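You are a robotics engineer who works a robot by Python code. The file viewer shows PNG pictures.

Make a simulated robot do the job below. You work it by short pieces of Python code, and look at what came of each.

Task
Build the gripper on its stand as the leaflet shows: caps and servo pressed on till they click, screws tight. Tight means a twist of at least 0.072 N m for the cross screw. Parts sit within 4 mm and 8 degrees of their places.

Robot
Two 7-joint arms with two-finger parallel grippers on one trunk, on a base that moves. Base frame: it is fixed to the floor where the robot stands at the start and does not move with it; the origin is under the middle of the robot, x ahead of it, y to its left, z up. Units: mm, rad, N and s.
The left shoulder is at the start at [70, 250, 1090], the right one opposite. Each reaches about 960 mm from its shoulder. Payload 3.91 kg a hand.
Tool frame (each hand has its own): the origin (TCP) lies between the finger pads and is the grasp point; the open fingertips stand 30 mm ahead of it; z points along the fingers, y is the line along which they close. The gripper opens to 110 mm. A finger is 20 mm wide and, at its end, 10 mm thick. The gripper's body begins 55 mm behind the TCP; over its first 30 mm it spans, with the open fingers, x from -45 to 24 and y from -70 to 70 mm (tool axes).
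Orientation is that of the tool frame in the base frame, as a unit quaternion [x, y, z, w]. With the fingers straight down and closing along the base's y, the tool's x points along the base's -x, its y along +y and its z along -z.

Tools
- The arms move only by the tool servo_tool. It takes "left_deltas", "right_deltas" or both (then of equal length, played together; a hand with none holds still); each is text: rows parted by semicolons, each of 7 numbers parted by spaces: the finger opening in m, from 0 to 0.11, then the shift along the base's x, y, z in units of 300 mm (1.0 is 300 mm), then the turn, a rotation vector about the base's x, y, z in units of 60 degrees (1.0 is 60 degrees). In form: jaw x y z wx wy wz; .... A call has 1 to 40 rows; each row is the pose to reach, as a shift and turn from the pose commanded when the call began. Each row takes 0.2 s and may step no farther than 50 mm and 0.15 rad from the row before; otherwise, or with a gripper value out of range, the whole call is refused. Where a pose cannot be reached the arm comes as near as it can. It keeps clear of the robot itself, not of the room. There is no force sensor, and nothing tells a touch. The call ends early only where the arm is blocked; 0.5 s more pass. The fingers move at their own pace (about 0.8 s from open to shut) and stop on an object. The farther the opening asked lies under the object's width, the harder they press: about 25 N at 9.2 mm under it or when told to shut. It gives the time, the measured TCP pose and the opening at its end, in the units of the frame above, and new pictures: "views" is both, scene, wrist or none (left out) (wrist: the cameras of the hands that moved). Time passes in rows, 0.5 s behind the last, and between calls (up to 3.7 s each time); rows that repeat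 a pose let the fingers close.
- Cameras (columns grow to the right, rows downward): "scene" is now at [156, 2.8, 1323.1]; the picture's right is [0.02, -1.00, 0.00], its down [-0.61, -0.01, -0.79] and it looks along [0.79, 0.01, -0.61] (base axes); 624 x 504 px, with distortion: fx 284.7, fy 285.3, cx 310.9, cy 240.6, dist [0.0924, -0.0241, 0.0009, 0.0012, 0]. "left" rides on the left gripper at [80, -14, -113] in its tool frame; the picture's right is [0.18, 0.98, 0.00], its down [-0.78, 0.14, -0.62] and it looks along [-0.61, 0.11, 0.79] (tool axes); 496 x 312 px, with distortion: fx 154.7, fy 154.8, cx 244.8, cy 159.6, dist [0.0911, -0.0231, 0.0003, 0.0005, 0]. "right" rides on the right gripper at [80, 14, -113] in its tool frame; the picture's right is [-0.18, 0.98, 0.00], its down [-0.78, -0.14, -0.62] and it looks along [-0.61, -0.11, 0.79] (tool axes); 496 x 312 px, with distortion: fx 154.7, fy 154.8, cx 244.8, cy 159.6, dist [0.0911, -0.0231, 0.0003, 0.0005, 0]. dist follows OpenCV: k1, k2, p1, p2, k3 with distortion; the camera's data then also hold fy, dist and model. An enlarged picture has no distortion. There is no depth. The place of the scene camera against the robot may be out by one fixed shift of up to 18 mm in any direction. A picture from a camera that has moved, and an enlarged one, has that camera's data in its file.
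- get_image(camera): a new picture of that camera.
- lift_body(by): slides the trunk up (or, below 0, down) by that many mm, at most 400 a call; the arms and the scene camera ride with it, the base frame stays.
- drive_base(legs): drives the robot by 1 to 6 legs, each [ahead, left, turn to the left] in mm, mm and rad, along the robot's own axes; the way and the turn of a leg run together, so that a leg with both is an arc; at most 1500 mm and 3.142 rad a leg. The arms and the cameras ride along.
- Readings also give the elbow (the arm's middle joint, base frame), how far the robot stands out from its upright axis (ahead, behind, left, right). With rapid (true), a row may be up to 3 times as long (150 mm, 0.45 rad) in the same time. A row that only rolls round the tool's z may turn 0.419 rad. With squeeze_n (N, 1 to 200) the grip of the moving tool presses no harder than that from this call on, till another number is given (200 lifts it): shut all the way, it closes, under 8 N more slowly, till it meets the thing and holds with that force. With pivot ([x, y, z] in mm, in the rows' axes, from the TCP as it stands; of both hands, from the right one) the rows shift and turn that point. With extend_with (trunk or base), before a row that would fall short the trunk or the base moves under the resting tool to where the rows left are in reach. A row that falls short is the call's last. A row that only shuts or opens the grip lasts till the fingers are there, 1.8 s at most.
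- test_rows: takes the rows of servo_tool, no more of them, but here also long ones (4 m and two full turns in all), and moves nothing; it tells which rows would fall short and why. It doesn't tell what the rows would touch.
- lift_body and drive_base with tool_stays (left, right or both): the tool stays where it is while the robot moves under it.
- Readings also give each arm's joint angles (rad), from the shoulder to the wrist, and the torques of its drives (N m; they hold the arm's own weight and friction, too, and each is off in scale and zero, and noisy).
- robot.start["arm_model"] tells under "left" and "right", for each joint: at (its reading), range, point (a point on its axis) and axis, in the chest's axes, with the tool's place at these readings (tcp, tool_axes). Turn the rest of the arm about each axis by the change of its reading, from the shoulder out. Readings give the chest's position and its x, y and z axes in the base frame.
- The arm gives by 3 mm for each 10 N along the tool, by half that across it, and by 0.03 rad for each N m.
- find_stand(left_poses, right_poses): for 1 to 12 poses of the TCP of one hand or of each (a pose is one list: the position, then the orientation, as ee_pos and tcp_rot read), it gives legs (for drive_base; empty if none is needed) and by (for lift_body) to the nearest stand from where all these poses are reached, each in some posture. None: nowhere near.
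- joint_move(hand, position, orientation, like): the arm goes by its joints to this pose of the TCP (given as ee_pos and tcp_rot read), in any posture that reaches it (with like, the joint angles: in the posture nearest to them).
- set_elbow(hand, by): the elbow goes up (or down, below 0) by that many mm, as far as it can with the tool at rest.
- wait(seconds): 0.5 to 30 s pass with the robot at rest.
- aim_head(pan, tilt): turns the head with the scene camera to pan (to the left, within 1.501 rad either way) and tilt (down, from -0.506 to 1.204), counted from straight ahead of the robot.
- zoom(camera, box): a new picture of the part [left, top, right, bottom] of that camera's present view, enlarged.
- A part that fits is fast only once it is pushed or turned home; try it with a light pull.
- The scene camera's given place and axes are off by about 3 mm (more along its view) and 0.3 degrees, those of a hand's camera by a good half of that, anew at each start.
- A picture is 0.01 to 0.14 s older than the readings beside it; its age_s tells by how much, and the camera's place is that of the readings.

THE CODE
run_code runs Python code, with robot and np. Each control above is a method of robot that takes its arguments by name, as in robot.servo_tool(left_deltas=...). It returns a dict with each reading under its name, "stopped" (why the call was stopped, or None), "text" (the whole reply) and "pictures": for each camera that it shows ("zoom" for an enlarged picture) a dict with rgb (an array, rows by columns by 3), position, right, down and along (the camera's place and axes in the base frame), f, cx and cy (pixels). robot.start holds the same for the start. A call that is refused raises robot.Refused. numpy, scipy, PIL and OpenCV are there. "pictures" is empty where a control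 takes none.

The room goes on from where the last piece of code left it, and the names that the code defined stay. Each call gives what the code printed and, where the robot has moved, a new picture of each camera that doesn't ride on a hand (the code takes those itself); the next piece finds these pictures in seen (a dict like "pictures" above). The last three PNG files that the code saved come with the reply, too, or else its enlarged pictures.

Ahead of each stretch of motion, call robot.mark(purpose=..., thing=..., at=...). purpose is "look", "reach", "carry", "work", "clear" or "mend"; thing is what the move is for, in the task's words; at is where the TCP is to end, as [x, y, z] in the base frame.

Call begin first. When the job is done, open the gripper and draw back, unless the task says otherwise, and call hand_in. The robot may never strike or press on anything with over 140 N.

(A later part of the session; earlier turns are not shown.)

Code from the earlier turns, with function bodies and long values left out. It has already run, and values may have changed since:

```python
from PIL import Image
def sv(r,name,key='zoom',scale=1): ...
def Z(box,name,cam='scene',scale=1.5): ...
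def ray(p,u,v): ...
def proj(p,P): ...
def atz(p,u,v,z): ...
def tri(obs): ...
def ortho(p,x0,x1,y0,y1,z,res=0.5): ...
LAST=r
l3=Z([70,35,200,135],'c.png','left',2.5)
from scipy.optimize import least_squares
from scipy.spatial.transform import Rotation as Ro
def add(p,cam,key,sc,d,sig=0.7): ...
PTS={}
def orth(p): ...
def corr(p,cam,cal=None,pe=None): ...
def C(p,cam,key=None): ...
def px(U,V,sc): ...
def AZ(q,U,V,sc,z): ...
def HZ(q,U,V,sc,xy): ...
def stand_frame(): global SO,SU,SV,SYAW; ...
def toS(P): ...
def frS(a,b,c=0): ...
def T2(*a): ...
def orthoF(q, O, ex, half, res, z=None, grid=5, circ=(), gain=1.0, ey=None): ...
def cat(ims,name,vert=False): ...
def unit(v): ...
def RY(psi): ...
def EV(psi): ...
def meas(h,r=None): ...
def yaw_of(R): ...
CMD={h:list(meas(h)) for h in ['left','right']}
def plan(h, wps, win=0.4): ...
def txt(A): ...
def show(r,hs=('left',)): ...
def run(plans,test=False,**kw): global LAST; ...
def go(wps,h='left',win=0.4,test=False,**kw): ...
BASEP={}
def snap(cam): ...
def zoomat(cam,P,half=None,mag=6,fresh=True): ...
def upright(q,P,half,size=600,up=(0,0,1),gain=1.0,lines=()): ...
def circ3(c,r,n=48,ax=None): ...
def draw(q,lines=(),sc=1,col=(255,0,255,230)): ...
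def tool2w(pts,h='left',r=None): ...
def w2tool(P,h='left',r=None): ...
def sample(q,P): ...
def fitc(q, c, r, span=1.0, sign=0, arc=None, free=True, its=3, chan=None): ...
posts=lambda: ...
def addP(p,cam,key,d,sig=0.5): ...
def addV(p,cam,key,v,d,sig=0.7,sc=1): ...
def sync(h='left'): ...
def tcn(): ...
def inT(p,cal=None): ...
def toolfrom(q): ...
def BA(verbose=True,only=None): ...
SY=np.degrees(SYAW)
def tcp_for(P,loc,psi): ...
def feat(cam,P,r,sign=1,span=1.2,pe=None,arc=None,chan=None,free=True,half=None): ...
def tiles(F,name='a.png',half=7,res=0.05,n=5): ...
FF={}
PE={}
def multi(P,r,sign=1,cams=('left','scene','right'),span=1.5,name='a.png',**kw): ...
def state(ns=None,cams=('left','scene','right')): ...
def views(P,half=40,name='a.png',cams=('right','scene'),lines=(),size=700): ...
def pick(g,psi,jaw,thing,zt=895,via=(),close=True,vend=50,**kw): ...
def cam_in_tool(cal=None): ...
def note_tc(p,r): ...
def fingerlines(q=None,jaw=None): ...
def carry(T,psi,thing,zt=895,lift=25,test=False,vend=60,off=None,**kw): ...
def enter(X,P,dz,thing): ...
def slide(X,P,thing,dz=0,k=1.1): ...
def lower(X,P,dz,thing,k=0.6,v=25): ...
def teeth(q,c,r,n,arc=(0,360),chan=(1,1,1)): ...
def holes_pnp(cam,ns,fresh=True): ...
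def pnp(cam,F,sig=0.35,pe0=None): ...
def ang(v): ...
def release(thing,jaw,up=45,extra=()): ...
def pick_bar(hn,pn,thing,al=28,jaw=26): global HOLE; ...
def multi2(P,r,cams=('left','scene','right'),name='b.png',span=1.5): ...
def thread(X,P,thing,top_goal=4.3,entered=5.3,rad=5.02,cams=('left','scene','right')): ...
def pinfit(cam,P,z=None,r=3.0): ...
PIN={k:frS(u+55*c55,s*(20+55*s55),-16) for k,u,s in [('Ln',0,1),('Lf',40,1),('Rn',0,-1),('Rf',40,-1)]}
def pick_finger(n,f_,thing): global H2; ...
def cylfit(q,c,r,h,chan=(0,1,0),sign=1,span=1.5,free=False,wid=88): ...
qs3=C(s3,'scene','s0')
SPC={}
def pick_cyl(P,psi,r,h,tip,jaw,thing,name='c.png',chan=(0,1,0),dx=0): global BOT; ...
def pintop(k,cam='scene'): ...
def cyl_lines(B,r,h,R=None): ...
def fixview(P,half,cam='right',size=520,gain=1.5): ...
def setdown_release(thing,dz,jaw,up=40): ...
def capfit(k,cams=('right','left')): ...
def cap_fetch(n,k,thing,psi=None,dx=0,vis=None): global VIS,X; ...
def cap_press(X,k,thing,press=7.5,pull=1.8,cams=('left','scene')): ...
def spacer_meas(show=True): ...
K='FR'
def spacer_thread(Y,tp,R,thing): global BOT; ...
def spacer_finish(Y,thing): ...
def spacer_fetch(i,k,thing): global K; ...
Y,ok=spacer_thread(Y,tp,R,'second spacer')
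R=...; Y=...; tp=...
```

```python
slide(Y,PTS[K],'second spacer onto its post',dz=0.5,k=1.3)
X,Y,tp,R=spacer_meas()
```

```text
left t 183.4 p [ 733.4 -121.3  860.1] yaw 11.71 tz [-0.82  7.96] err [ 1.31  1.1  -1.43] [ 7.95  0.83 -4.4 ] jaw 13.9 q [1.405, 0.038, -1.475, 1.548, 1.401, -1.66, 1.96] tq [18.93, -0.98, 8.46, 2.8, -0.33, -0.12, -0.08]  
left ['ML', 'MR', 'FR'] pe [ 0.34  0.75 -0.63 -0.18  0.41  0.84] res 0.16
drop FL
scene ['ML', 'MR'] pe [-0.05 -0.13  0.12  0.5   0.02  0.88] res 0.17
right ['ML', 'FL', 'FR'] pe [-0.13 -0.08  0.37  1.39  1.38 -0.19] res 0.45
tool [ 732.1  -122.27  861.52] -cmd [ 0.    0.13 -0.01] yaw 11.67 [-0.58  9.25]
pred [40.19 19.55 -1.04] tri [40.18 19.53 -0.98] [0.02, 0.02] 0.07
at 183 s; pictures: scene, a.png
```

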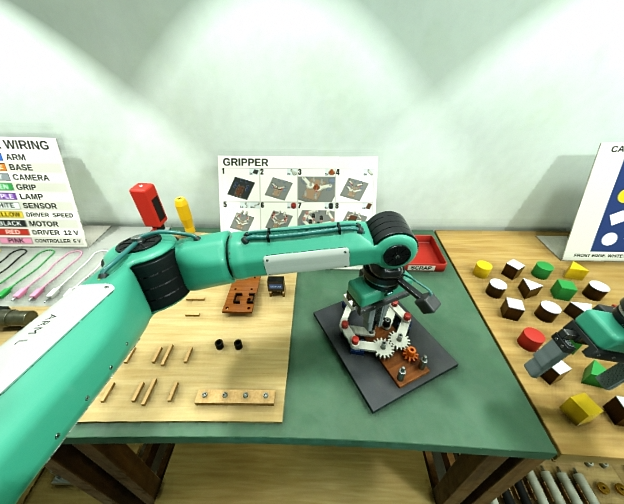

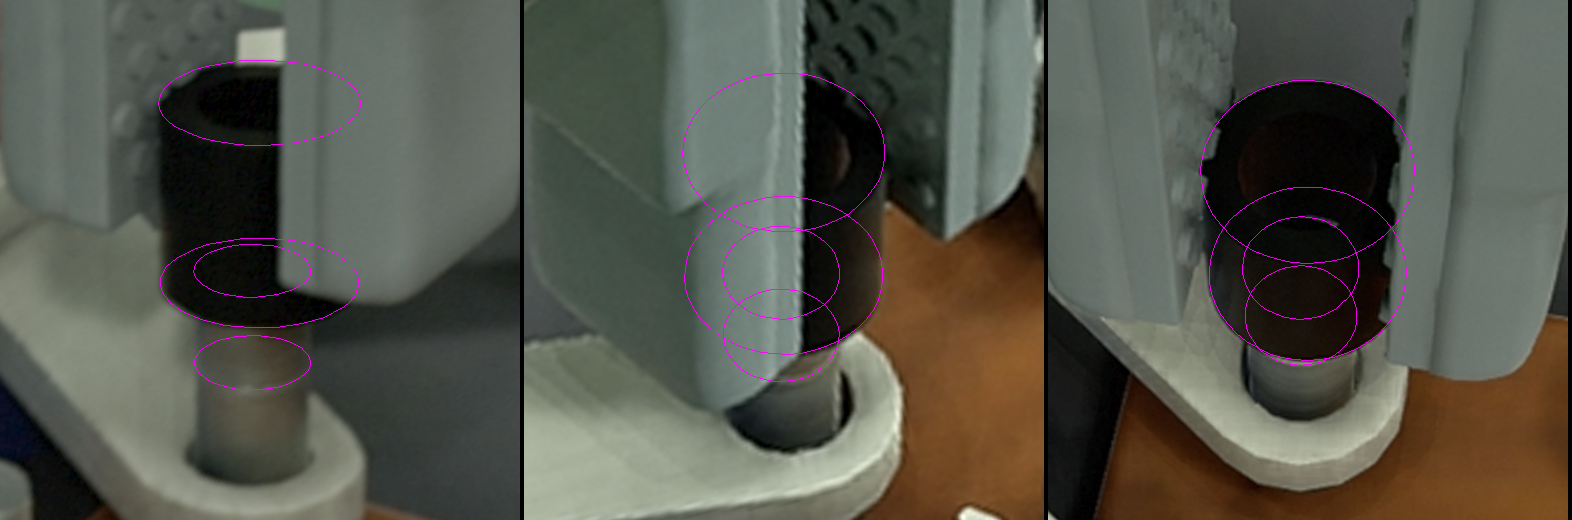

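```python
def slide(X,P,thing,dz=0,k=1.0):
    d=(np.array(P)-X); d[2]=0; n=np.linalg.norm(d); d=d/n*(n+0.6); d[2]=dz; robot.mark(purpose='work',thing=thing,at=(CMD['left'][0]+d).tolist())
    return go([dict(d=d,v=3.5)],win=0.2)
spacer_finish(Y,'second spacer'); OFFS=np.array([1.0,-0.6,0.0])
X,Y,tp,R=spacer_fetch(1,'MR','third spacer')
```

```text
left t 184.7 p [ 732.8 -121.7  845.6] yaw 11.93 tz [3.35 6.38] err [ 0.87  0.48 -0.42] [ 6.38 -3.35 -0.43] jaw 13.9 q [1.384, 0.04, -1.489, 1.546, 1.381, -1.642, 1.957] tq [17.51, -0.83, 7.88, 2.16, -0.27, -0.08, -0.11]  
left t 186.6 p [ 732.3 -120.8  883.5] yaw 11.82 tz [-0.82  7.95] err [ 0.37  1.38 -0.52] [ 7.95  0.83 -2.42] jaw 21.7 q [1.443, 0.04, -1.456, 1.555, 1.44, -1.684, 1.965] tq [19.0, -1.51, 9.1, 2.37, -0.1, -0.27, -0.05]  
left t 190.7 p [778.6 151.3 823.4] yaw 12.06 tz [-0.63  5.97] err [-1.27  0.95  1.55] [5.97 0.63 1.77] jaw 14.1 q [1.29, 0.735, -1.454, 2.04, 1.351, -1.606, 1.763] tq [16.31, 1.51, 7.64, 2.89, -0.15, -0.27, -0.11]  
bot [-0.16 -0.15 35.4 ] 0.012 top [-0.28 -0.03 20.1 ] 0.019 tool-cmd [-0.    0.    0.74]
left t 193.8 p [ 701.6 -167.2  865.1] yaw 12.06 tz [-2.62  5.76] err [1.15 1.13 0.55] [5.76 2.62 1.77] jaw 14.1 q [1.419, -0.086, -1.482, 1.464, 1.408, -1.66, 2.007] tq [18.11, -1.27, 8.6, 2.99, -0.24, -0.17, -0.1]  
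left no marks
scene ['ML', 'FL'] pe [-0.06 -0.11 -0.1   0.3  -0.71 -0.46] res 0.16
right ['ML'] pe [ 0.   -0.21 -0.05  0.43  0.11 -0.42] res 0.01
tool [ 699.81 -167.75  862.58] -cmd [-0.65  0.58 -1.97] yaw 12.19 [-1.01  7.83]
pred [ -1.27 -18.31   0.22] tri [  0.98 -18.83  -2.65] [1.06, 1.06] 0.174
at 194 s; pictures: scene, c.png, a.png
```

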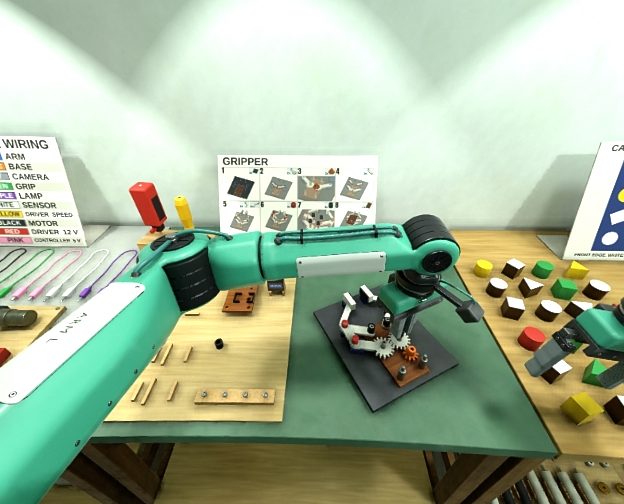

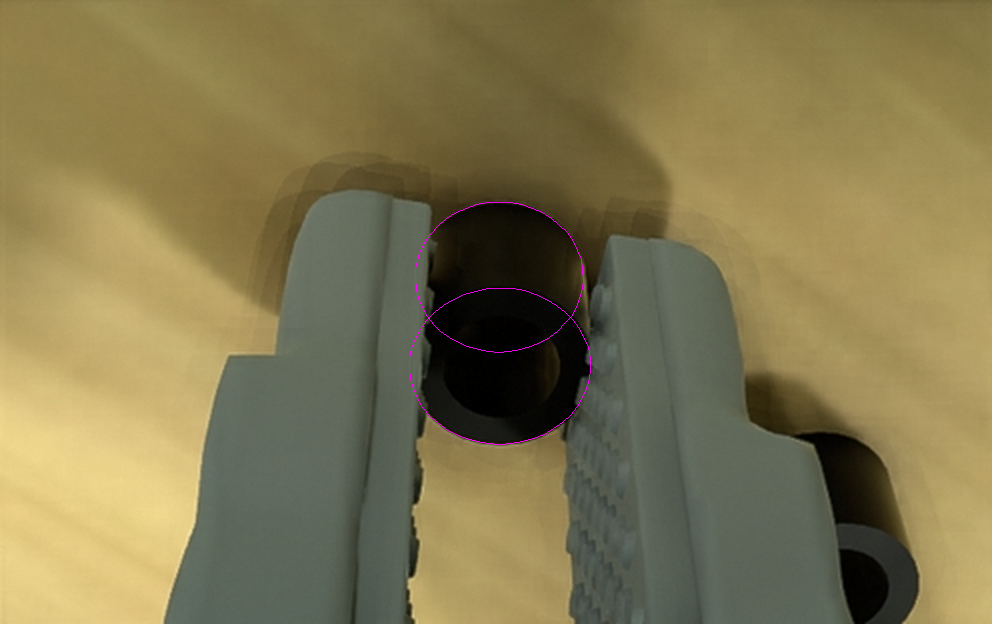

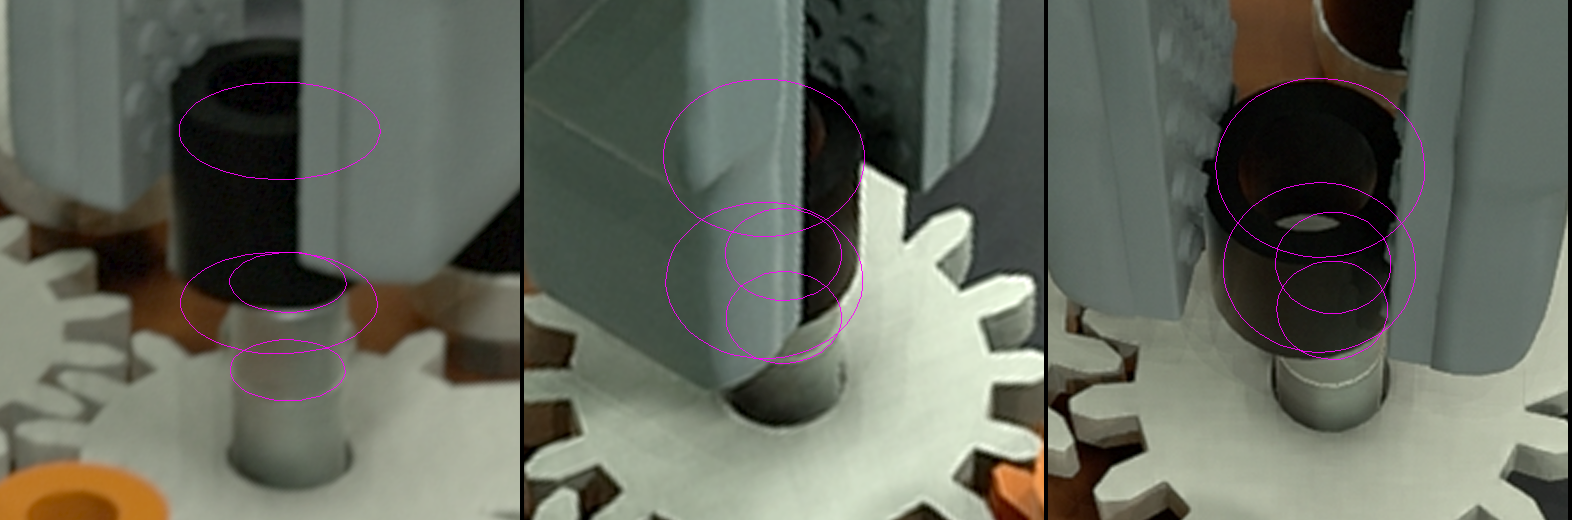

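```python
def holes_pnp(cam,ns,fresh=True):
    if fresh: snap(cam)
    pe0=PE.get(cam,np.zeros(6)).copy()
    if cam=='left':
        q=corr(BASEP[cam],cam); tp,R=toolfrom(q); dl=CMD['left'][0]+[0.6,0,0.4]-tp
        if abs(dl[2])>3.5: dl[2]=0
        pe0=np.r_[orth(q).T@dl*0.7,0,-0.5,1.5]
    F=[];bad=[]
    def okk(a): return abs(a['r']-2.2)<0.25 and a['e']<0.15
    for n in ns:
        try: a=dict(feat(cam,PTS[n],2.22,1,span=1.5,pe=pe0),n=n)
        except Exception as ex: continue
        (F if okk(a) else bad).append(a)
    if F and bad:
        pe,res=pnp(cam,F)
        for a in bad:
            q=corr(a['p'],cam,None,pe); a['q']=q; a['c'],a['r'],a['e']=fitc(q,a['P'],2.22,span=0.8,sign=1); a['uv']=proj(q,a['c'])[0]
            if okk(a) and np.linalg.norm(a['c']-a['P'])<0.7 and a['e']<(0.12 if cam=='right' else 0.06): F.append(a)
    FF[cam]=F
    if not F: print(cam,'no marks'); PE[cam]=pe0; return
    pe,res=pnp(cam,F); print(cam,[a['n'] for a in F],'pe',pe,'res',np.abs(res).max().round(2)); PE[cam]=pe
X,Y,tp,R=spacer_meas()
```

```text
left ['ML'] pe [-0.01  2.14  0.2  -2.03 -0.07  0.4 ] res 0.04
scene ['ML', 'FL'] pe [-0.06 -0.11 -0.1   0.3  -0.71 -0.46] res 0.16
right ['ML', 'FR'] pe [ 0.88 -0.28  0.97  0.09  0.68 -1.52] res 0.28
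tool [ 701.7  -166.99  863.91] -cmd [ 1.25  1.34 -0.64] yaw 12.17 [0.79 8.79]
pred [  0.81 -17.94   1.55] tri [  1.24 -18.     0.96] [0.16, 0.16] 0.097
at 194 s; pictures: a.png
```

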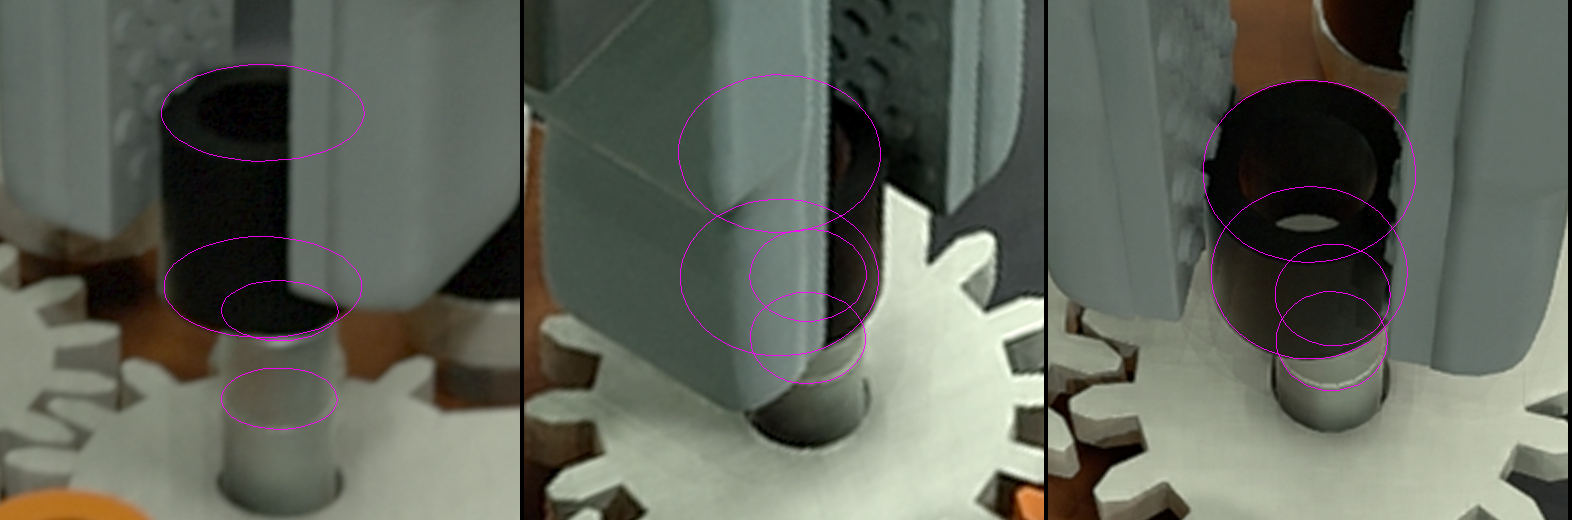

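```python
Y,ok=spacer_thread((X+Y)/2,tp,R,'third spacer'); print(ok)
```

```text
left t 194.9 p [ 701.1 -170.8  861.6] yaw 12.06 tz [-0.63  5.97] err [ 1.14 -0.2   0.21] [5.97 0.63 1.77] jaw 14.1 q [1.417, -0.094, -1.484, 1.452, 1.405, -1.658, 2.005] tq [17.96, -1.9, 7.52, 2.93, -0.32, -0.04, -0.13]  
left ['ML', 'FR'] pe [-0.01  1.24  0.19 -0.46 -0.56  4.16] res 0.22
scene ['ML', 'FL'] pe [-0.04 -0.11 -0.11  0.31 -0.6  -0.49] res 0.16
drop FL
right ['ML'] pe [ 0.   -0.19 -0.04  0.39  0.09 -0.38] res 0.01
tool [ 700.49 -170.68  863.18] -cmd [ 0.53 -0.08  1.78] yaw 12.01 [-1.24  7.84]
pred [ -1.   -21.35   0.52] tri [ -0.49 -21.42  -0.21] [0.19, 0.19] 0.074
left t 196.1 p [ 701.  -169.6  861.9] yaw 12.06 tz [-2.62  5.76] err [ 0.3  -1.    0.51] [5.76 2.62 1.77] jaw 14.1 q [1.415, -0.091, -1.484, 1.456, 1.403, -1.656, 2.005] tq [18.45, -1.36, 8.38, 2.8, -0.21, -0.2, -0.06]  
left ['ML', 'FR'] pe [ 0.72 -0.1  -1.06  0.73  0.46  2.22] res 0.15
scene ['ML', 'FL'] pe [-0.06 -0.11 -0.08  0.32 -0.66 -0.44] res 0.14
right ['ML', 'MR'] pe [ 0.43 -0.63  0.37  1.56 -0.19  1.48] res 0.49
tool [ 701.5  -169.28  861.86] -cmd [ 0.8  -0.68  0.47] yaw 11.95 [-2.66  8.67]
pred [  0.23 -20.15  -0.8 ] tri [  0.69 -20.14  -1.56] [0.09, 0.09] 0.079
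left t 196.8 p [ 700.5 -169.5  861.1] yaw 12.06 tz [-0.63  5.97] err [ 0.79 -0.83 -0.29] [5.97 0.63 1.77] jaw 14.1 q [1.414, -0.089, -1.484, 1.461, 1.401, -1.656, 2.009] tq [18.25, -0.83, 7.99, 3.16, 0.02, -0.26, -0.01]  
left ['ML', 'FR'] pe [-0.    1.19 -0.76 -0.72 -0.61  2.9 ] res 0.16
scene ['ML', 'FL'] pe [-0.04 -0.11 -0.09  0.31 -0.62 -0.5 ] res 0.15
right ['ML', 'FL'] pe [-0.24 -0.33 -0.36  0.09 -0.08  0.28] res 0.23
tool [ 700.49 -169.06  862.1 ] -cmd [ 0.78 -0.39  0.7 ] yaw 11.98 [1.04 8.78]
pred [ -0.58 -19.75  -0.56] tri [ -0.11 -19.83  -1.19] [0.19, 0.19] 0.081
False
at 197 s; pictures: scene, a.png
```

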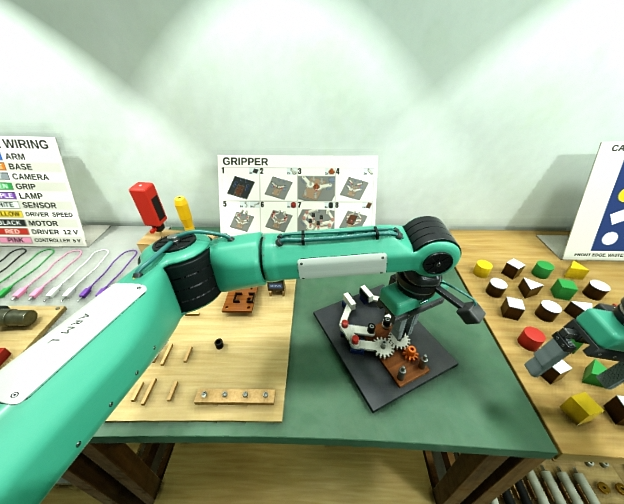

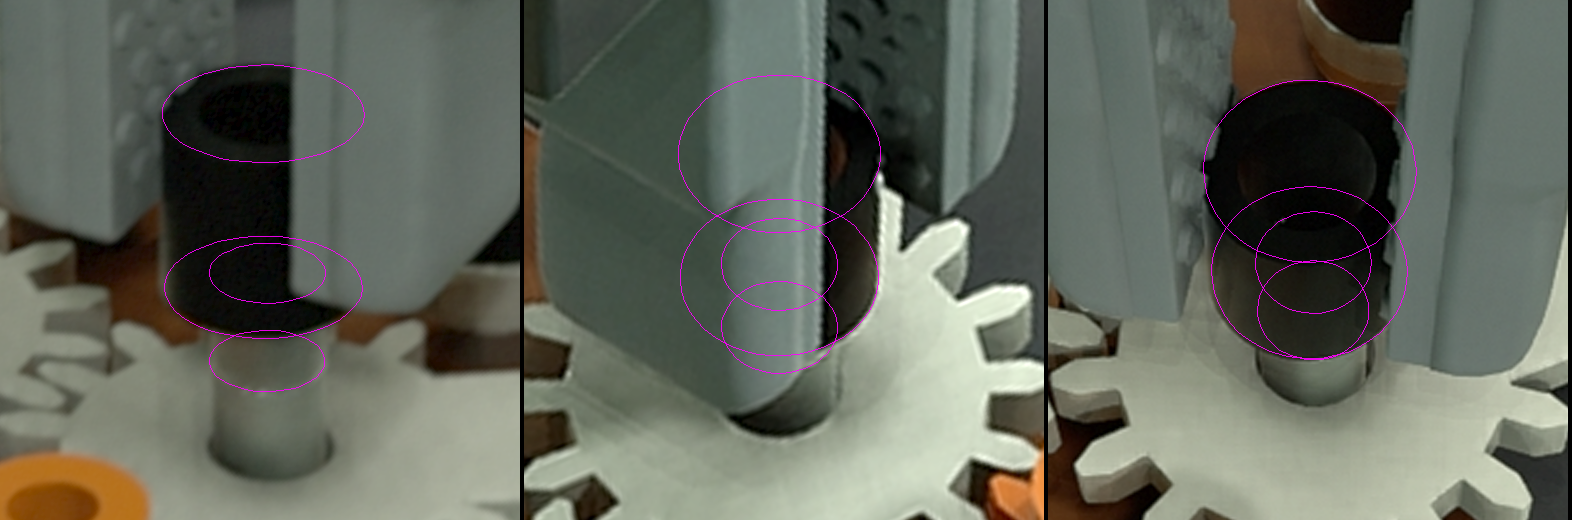

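```python
spacer_finish(Y,'third spacer'); OFFS=np.array([1.0,0.3,0.0])
X,Y,tp,R=spacer_fetch(0,'ML','fourth spacer')
```

```text
left t 198.7 p [ 701.8 -168.5  848.1] yaw 12.29 tz [1.35 6.18] err [1.97 0.28 2.01] [ 6.18 -1.36  5.75] jaw 14.1 q [1.393, -0.091, -1.499, 1.454, 1.382, -1.641, 2.005] tq [16.64, -1.82, 7.21, 3.67, 0.6, -0.32, 0.01]  
left t 200.3 p [ 698.9 -169.3  881.7] yaw 12.17 tz [-0.85  7.96] err [-0.93 -0.52 -2.39] [7.96 0.83 3.76] jaw 22.2 q [1.436, -0.094, -1.464, 1.463, 1.422, -1.677, 2.016] tq [18.54, -1.39, 8.6, 2.55, -0.17, -0.29, -0.07]  
left t 204.7 p [790.4 188.  821.3] yaw 11.93 tz [-4.6   5.55] err [ 0.24  0.07 -0.55] [ 5.55  4.6  -0.43] jaw 13.9 q [1.283, 0.833, -1.45, 2.058, 1.358, -1.583, 1.682] tq [15.76, 2.18, 7.83, 3.25, -0.13, -0.21, -0.12]  
bot [-2.17  0.06 35.4 ] 0.019 top [-2.54  0.26 20.1 ] 0.023 tool-cmd [ 0.14 -1.45 -0.38]
left t 207.9 p [ 690.1 -132.4  862. ] yaw 11.93 tz [-4.6   5.55] err [-0.02 -1.65 -2.56] [ 5.55  4.6  -0.43] jaw 13.9 q [1.4, -0.002, -1.48, 1.606, 1.405, -1.67, 2.063] tq [17.77, -1.61, 8.38, 2.34, -0.12, -0.18, -0.13]  
left ['MR', 'FL', 'FR'] pe [-0.88  0.94 -0.34 -1.27 -1.23  1.92] res 0.25
drop ML
scene ['MR', 'FL'] pe [-0.08 -0.08  0.02  0.52 -0.18  0.67] res 0.08
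right ['MR', 'FR'] pe [ 0.24 -0.11  0.1   0.91  0.04 -0.61] res 0.16
tool [ 690.55 -131.49  863.23] -cmd [ 0.43 -0.74 -1.33] yaw 11.93 [-2.96  6.23]
pred [-0.88 19.24  0.87] tri [-1.81 19.04  2.63] [0.03, 0.03] 0.059
at 208 s; pictures: scene, c.png, a.png
```

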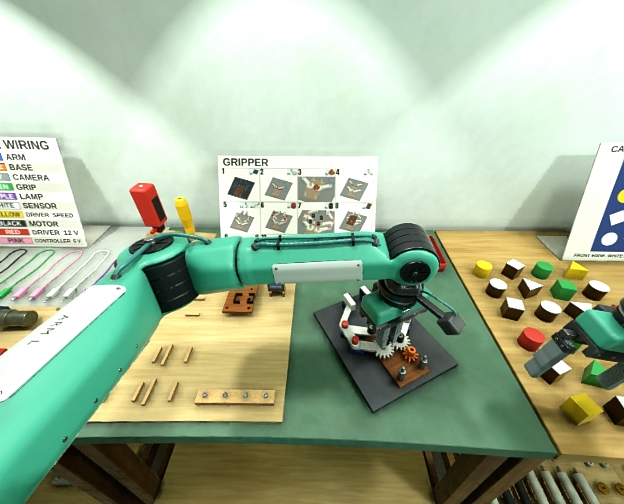

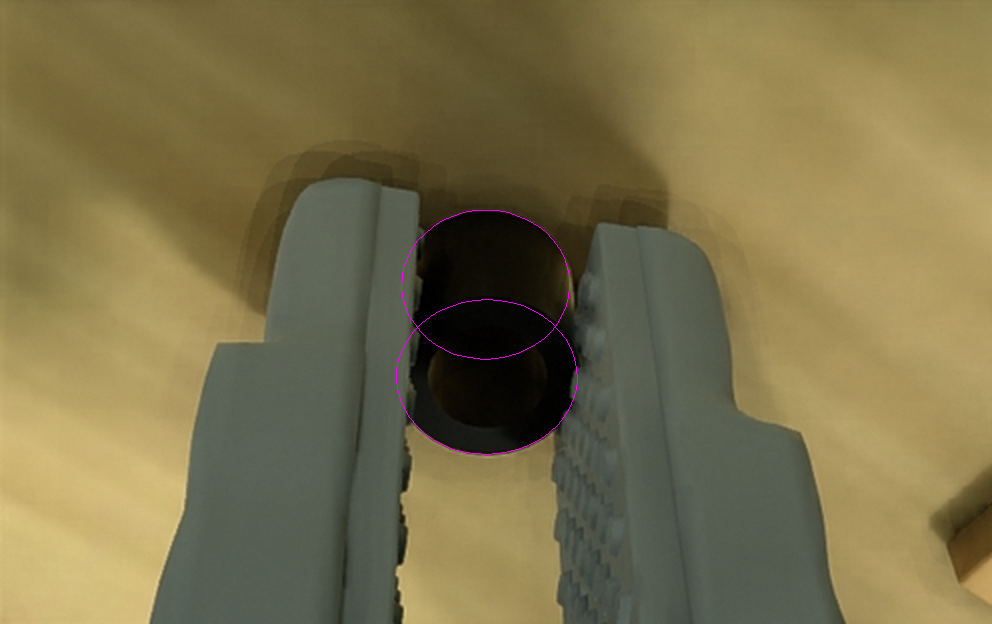

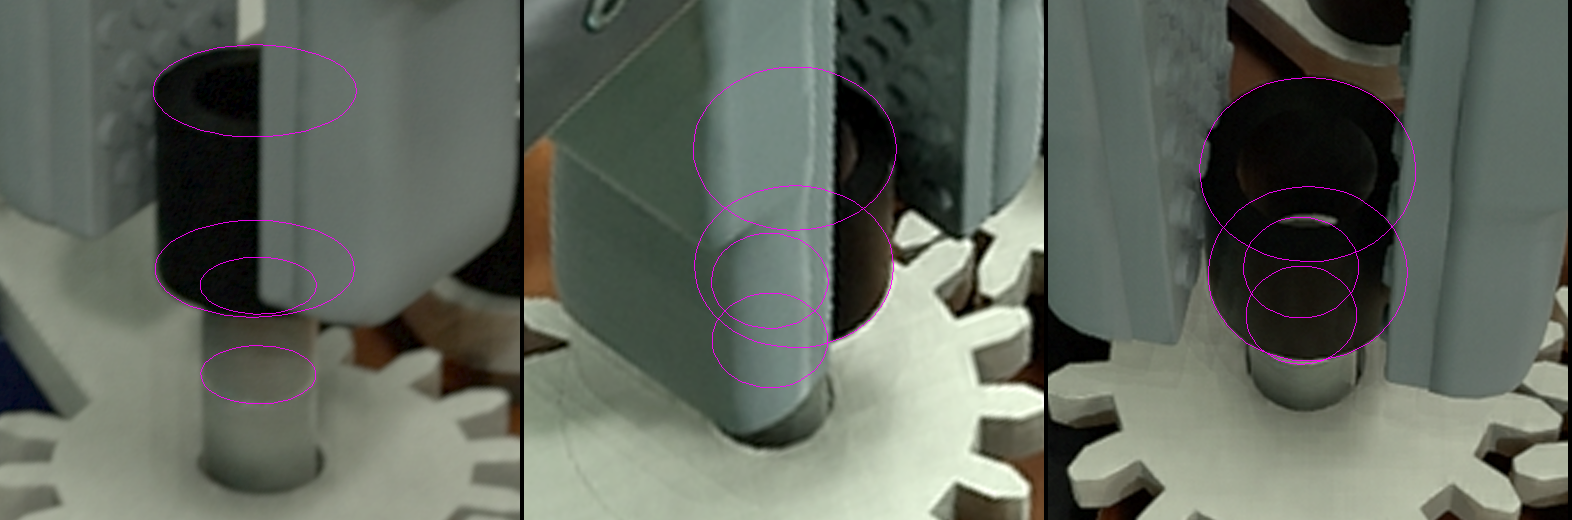

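```python
def spacer_thread(Y,tp,R,thing):
    global BOT
    BOT=R.T@(Y-tp); d=PTS[K]-Y; dz=-1.9-toS(Y)[2]
    robot.mark(purpose='carry',thing=thing,at=(CMD['left'][0]+[d[0],d[1],dz]).tolist())
    go([dict(d=[d[0],d[1],-0.5],v=6,t=0.2),dict(d=[0,0,dz+0.5],v=8)],win=0.2)
    for i in range(2):
        X,Y,tp,R=spacer_meas(show=True)
        if toS((X+Y)/2)[2]<-0.7: return Y,True
        if i==1 or np.linalg.norm((PTS[K]-Y)[:2])>2.2: return Y,False
        slide((X+Y)/2,PTS[K],thing+' onto its post',k=1.0)
Y,ok=spacer_thread(Y,tp,R,'fourth spacer'); print(ok)
```

```text
left t 209.5 p [ 692.7 -129.6  859.8] yaw 11.93 tz [-2.61  5.76] err [ 1.04 -0.07 -0.23] [ 5.76  2.61 -0.43] jaw 13.9 q [1.396, 0.002, -1.484, 1.607, 1.4, -1.665, 2.059] tq [17.78, -1.0, 8.79, 3.05, -0.18, -0.24, 0.06]  
left ['MR', 'FL', 'FR'] pe [ 0.08 -0.05 -0.17  0.23  0.26  0.58] res 0.12
scene ['MR', 'FL', 'ML'] pe [-0.21 -0.01  0.33  0.45  0.19  0.82] res 0.56
right ['MR', 'FR'] pe [ 0.17 -0.13  0.13  0.73  0.27 -0.89] res 0.15
tool [ 691.76 -130.05  859.68] -cmd [ 0.11 -0.52 -0.35] yaw 11.92 [-3.9   8.05]
pred [-0.35 20.26 -0.92] tri [-0.36 20.24 -0.87] [0.02, 0.02] 0.058
True
at 210 s; pictures: scene, a.png
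```

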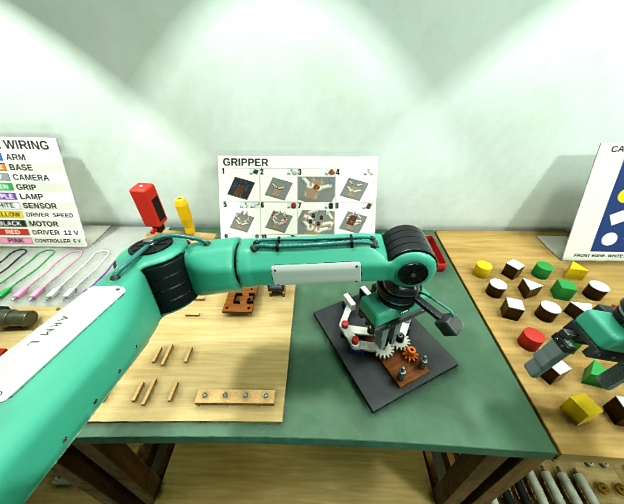

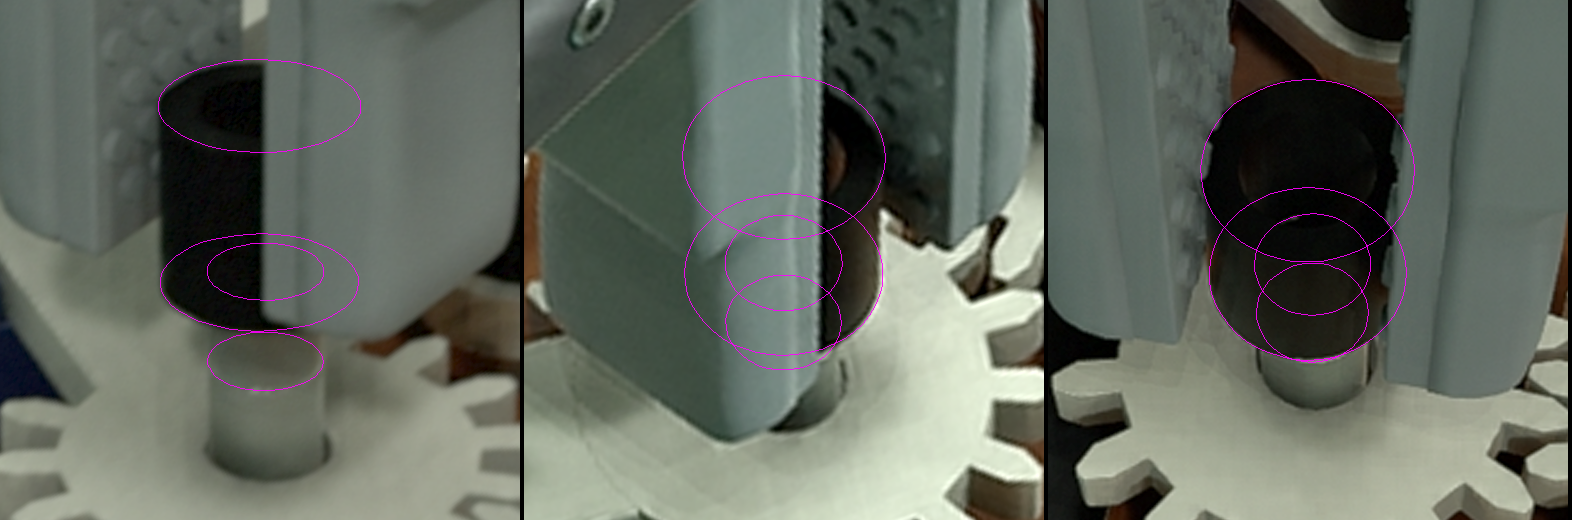

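```python
spacer_finish(Y,'fourth spacer')
tp,R=state(); views(frS(15,0,-8),55)
ql3=C(l3,'left','l0'); pO=(PTS['pML']+PTS['pMR'])/2; pE=unit(np.r_[((PTS['pFL']+PTS['pFR'])/2-pO)[:2],0]); print(pO,ang(pE))
pV=np.cross([0,0,1],pE)
for n in ['pNL','pNR','pML','pMR','pFL','pFR']: d=PTS[n]-pO; print(n,d@pE,d@pV)
cat([orthoF(ql3,pO-20*pV,pE,(85,75),0.2),orthoF(qs3,pO-20*pV,pE,(85,75),0.2)],'b.png')
```

```text
left t 210.9 p [ 691.8 -129.5  844.8] yaw 11.93 tz [-2.61  5.76] err [-0.04  0.16  0.4 ] [ 5.76  2.61 -0.43] jaw 13.9 q [1.375, 0.003, -1.499, 1.604, 1.379, -1.649, 2.054] tq [17.02, -1.27, 7.41, 2.44, -0.23, -0.24, -0.07]  
left t 212.7 p [ 690.9 -129.8  881.2] yaw 12.06 tz [3.35 6.39] err [-0.94 -0.14 -1.2 ] [ 6.39 -3.35  1.77] jaw 21.8 q [1.431, 0.0, -1.464, 1.616, 1.431, -1.688, 2.07] tq [18.02, -1.81, 8.39, 1.85, -0.09, -0.32, -0.13]  
left ['ML', 'MR', 'FL', 'FR'] pe [ 0.05  0.11 -0.09  0.51 -0.54  1.91] res 0.18
scene ['ML', 'MR', 'FL'] pe [-0.1  -0.22 -0.03  0.48 -0.12  0.8 ] res 0.26
right ['ML', 'MR', 'FL', 'FR'] pe [ 0.28 -0.08  0.43  0.71  0.64 -1.3 ] res 0.22
tool [ 691.31 -130.11  881.73] -cmd [-0.53 -0.45 -0.67] yaw 11.89 [1.94 7.61]
[924.53 131.71 804.14] -15.138561204297224
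pNL -58.031263241883096 25.24451256770132
pNR -58.20482083816438 -24.75379168411643
pML 0.047384319390461525 20.000594752367896
pMR -0.04738431939056335 -20.000594752367952
pFL 40.047991614290815 20.000042369310638
pFR 39.95172485114752 -20.000042369310624
at 213 s; pictures: scene, a.png, b.png
```

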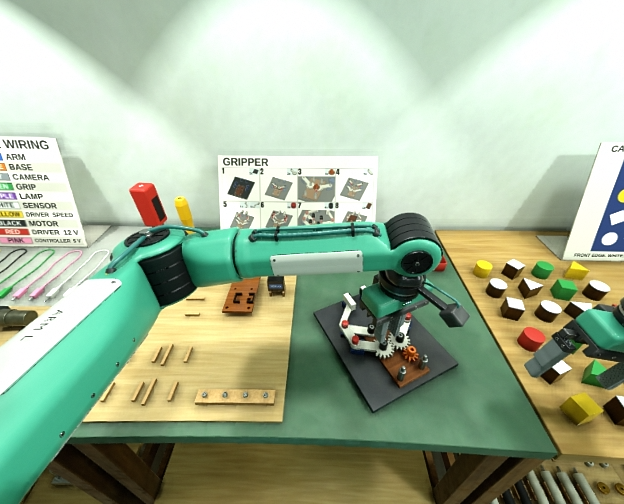

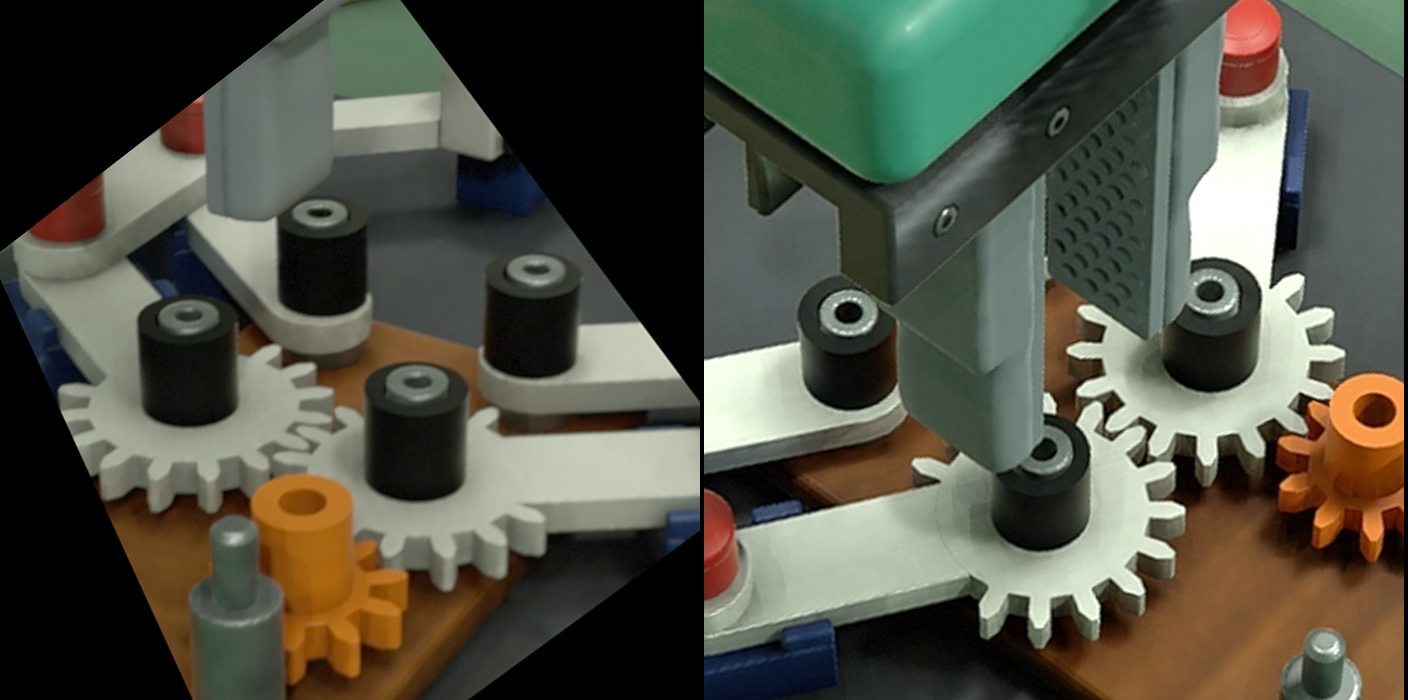

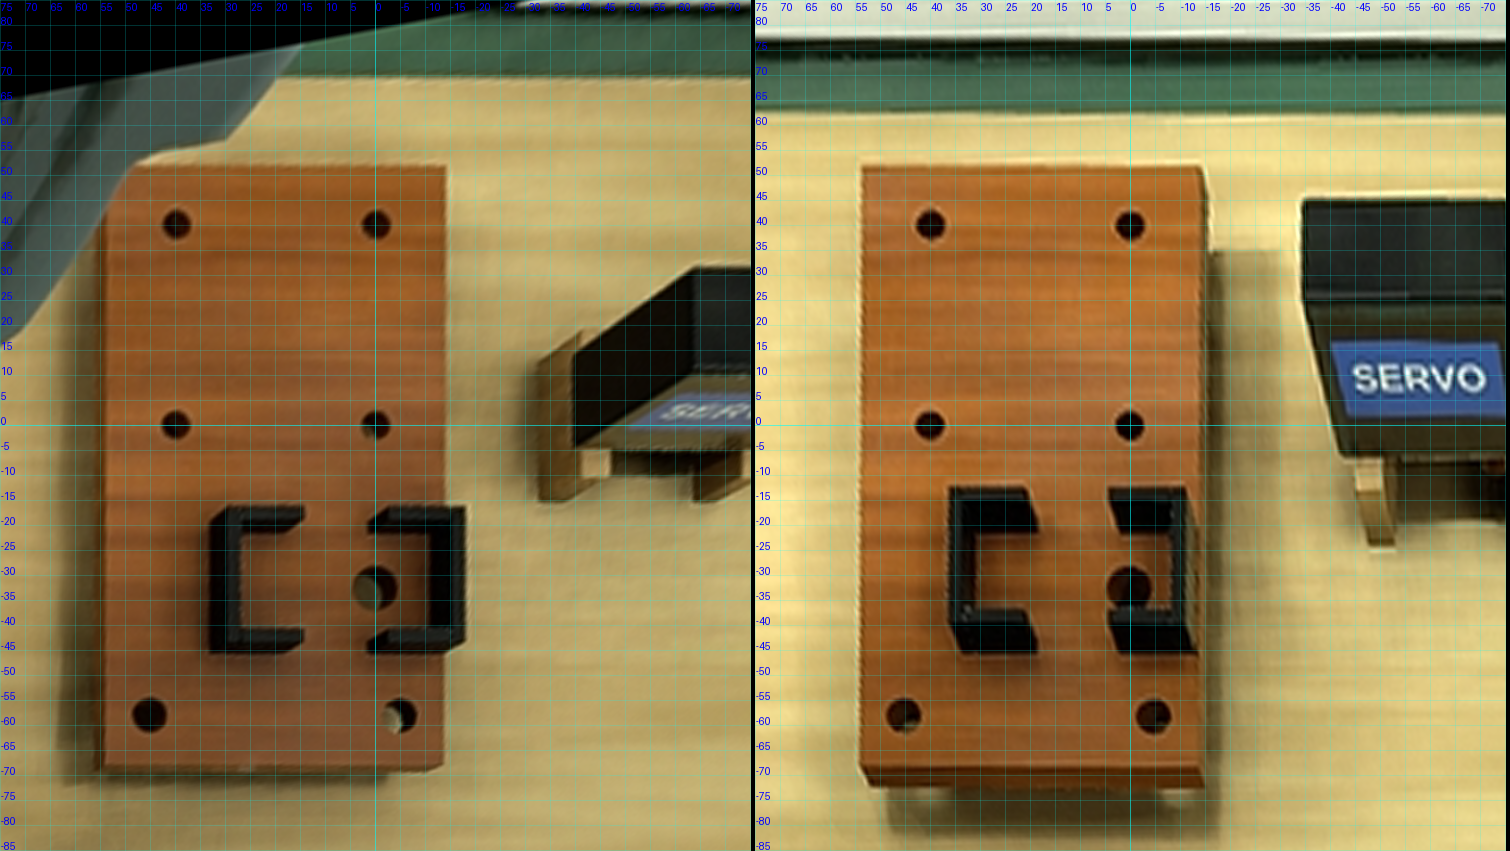

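```python
OFFB=np.array([0.2,-0.3,-0.7]); psiP=ang(pE)
g=pO-9*pE; g[2]=804.14+24.6
r=pick(g,psiP,78,'top plate')
PM={'pNL':(-58,25),'pNR':(-58,-25),'pML':(0,20),'pMR':(0,-20),'pFL':(40,20),'pFR':(40,-20)}
snap('left'); F=[]
for n in PM:
    a=feat('left',PTS[n],3.5 if 'N' in n else 2.8,1,span=2.0); a['n']=n; F.append(a); print(n,a['c']-a['P'],a['r'],a['e'],atz(inT(a['p']),*a['uv'],24.6))
tiles(F,'a.png',n=6); sv({'pictures':{'zoom':BASEP['left']}},'b.png',scale=2)
```

```text
left t 217.0 p [916.  134.8 829. ] yaw -15.29 tz [4.76 5.42] err [ 0.35  0.43 -0.44] [ 5.42 -4.76 -2.6 ] jaw 67.4 q [1.37, 0.627, -1.459, 1.611, 1.4, -1.573, 0.967] tq [19.1, 1.27, 8.37, 2.75, -0.13, -0.29, -0.07]  
pNL [-0.36  1.74  0.  ] 3.69 0.016 [48.32 25.06 24.6 ]
pNR [-0.61  1.39  0.  ] 3.68 0.017 [ 48.33 -24.95  24.6 ]
pML [0.45 1.63 0.  ] 2.95 0.023 [-10.07  20.2   24.6 ]
pMR [0.06 1.25 0.  ] 2.98 0.038 [-10.08 -19.93  24.6 ]
pFL [1.28 1.42 0.  ] 2.96 0.024 [-50.5   20.38  24.6 ]
pFR [0.63 0.96 0.  ] 2.95 0.023 [-50.36 -19.87  24.6 ]
at 217 s; pictures: scene, a.png, b.png
```

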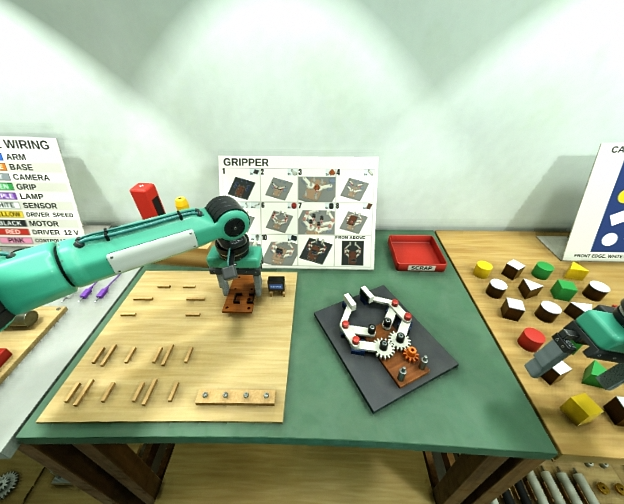

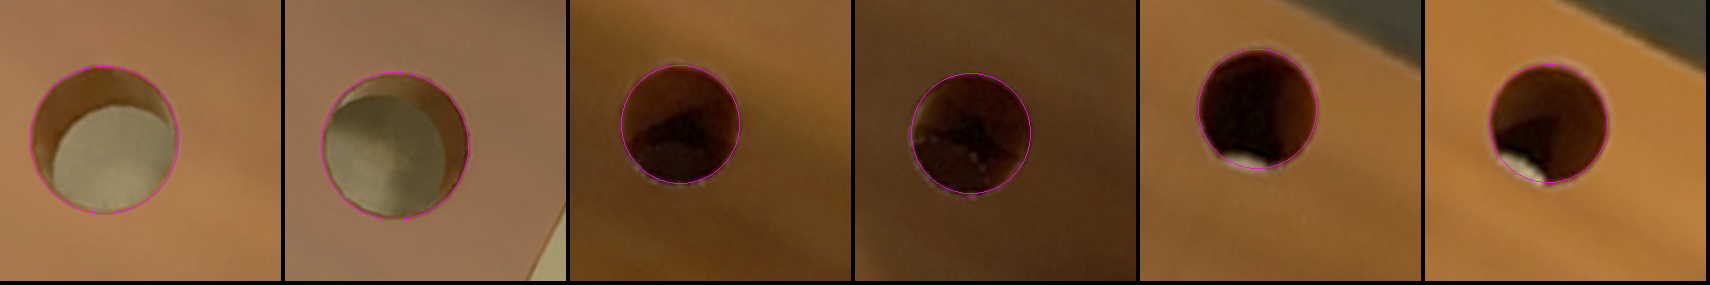

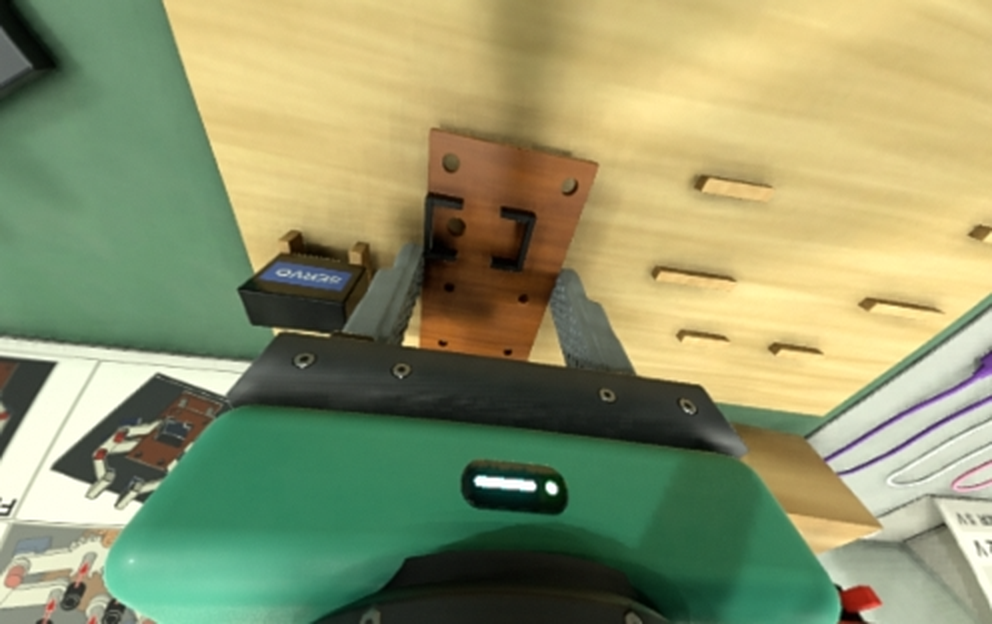

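```python
def plate_pose(F,x0=None,qf=inT):
    def f(x):
        Rm=Ro.from_rotvec(x[3:]*1e-3).as_matrix()
        return np.concatenate([proj(qf(a['p']),x[:3]+Rm@[-PMx[a['n']][0],PMx[a['n']][1],0])[0]-a['uv'] for a in F])
    s=least_squares(f,[-10,0,24.6,0,0,0]); return s.x,np.abs(s.fun).max()
PMx=dict(PM,pNL=(-58.1,25),pNR=(-58.1,-25))
xp,e=plate_pose(F); print(xp,e)
lserv=zoomat('left',pO-80*pV+[0,0,5],32); sserv=zoomat('scene',pO-80*pV+[0,0,5],32)
for c in ['scene','right']: holes_pnp(c,['ML','MR','FL','FR'])
def capmark(cam,k,P,pe):
    p=zoomat(cam,P+[0,0,3],12,fresh=False); q=corr(p,cam,None,pe); a0=ang(q['position']-P)
    c,rr,e=fitc(q,P,7,span=1.3,sign=1,arc=(a0-85,a0+85),free=False,chan=(0,1,0)); return dict(p=p,q=q,P=P,c=c,r=rr,e=e,uv=proj(q,c)[0],n=k)
CM={}
for cam,ks in [('scene',['Ln','Lf','Rn','Rf']),('right',['Ln','Lf'])]:
    for k in ks:
        a=capmark(cam,k,PIN[k]+[0,0,6.55],PE[cam]); CM[cam,k]=a['c']; print(cam,k,toS(a['c']),a['e'])
cat([draw(corr(lserv,'left'),sc=2),draw(corr(sserv,'scene'),sc=1.5)],'a.png',True)
```

```text
[-9.78  0.1  24.17 -3.82 -7.11 -1.17] 0.21986268609597914
scene ['ML', 'MR', 'FL', 'FR'] pe [-0.07 -0.24 -0.05  0.35 -0.21  0.69] res 0.31
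right ['ML', 'MR', 'FL', 'FR'] pe [ 0.4   0.11  0.33  1.14  0.23 -1.27] res 0.25
scene Ln [30.34 65.71 -9.45] 0.021
scene Lf [70.84 65.01 -9.45] 0.042
scene Rn [ 31.5  -65.4   -9.45] 0.031
scene Rf [ 71.94 -65.01  -9.45] 0.05
right Ln [30.54 65.62 -9.45] 0.086
right Lf [71.28 65.14 -9.45] 0.094
at 217 s; pictures: a.png
```

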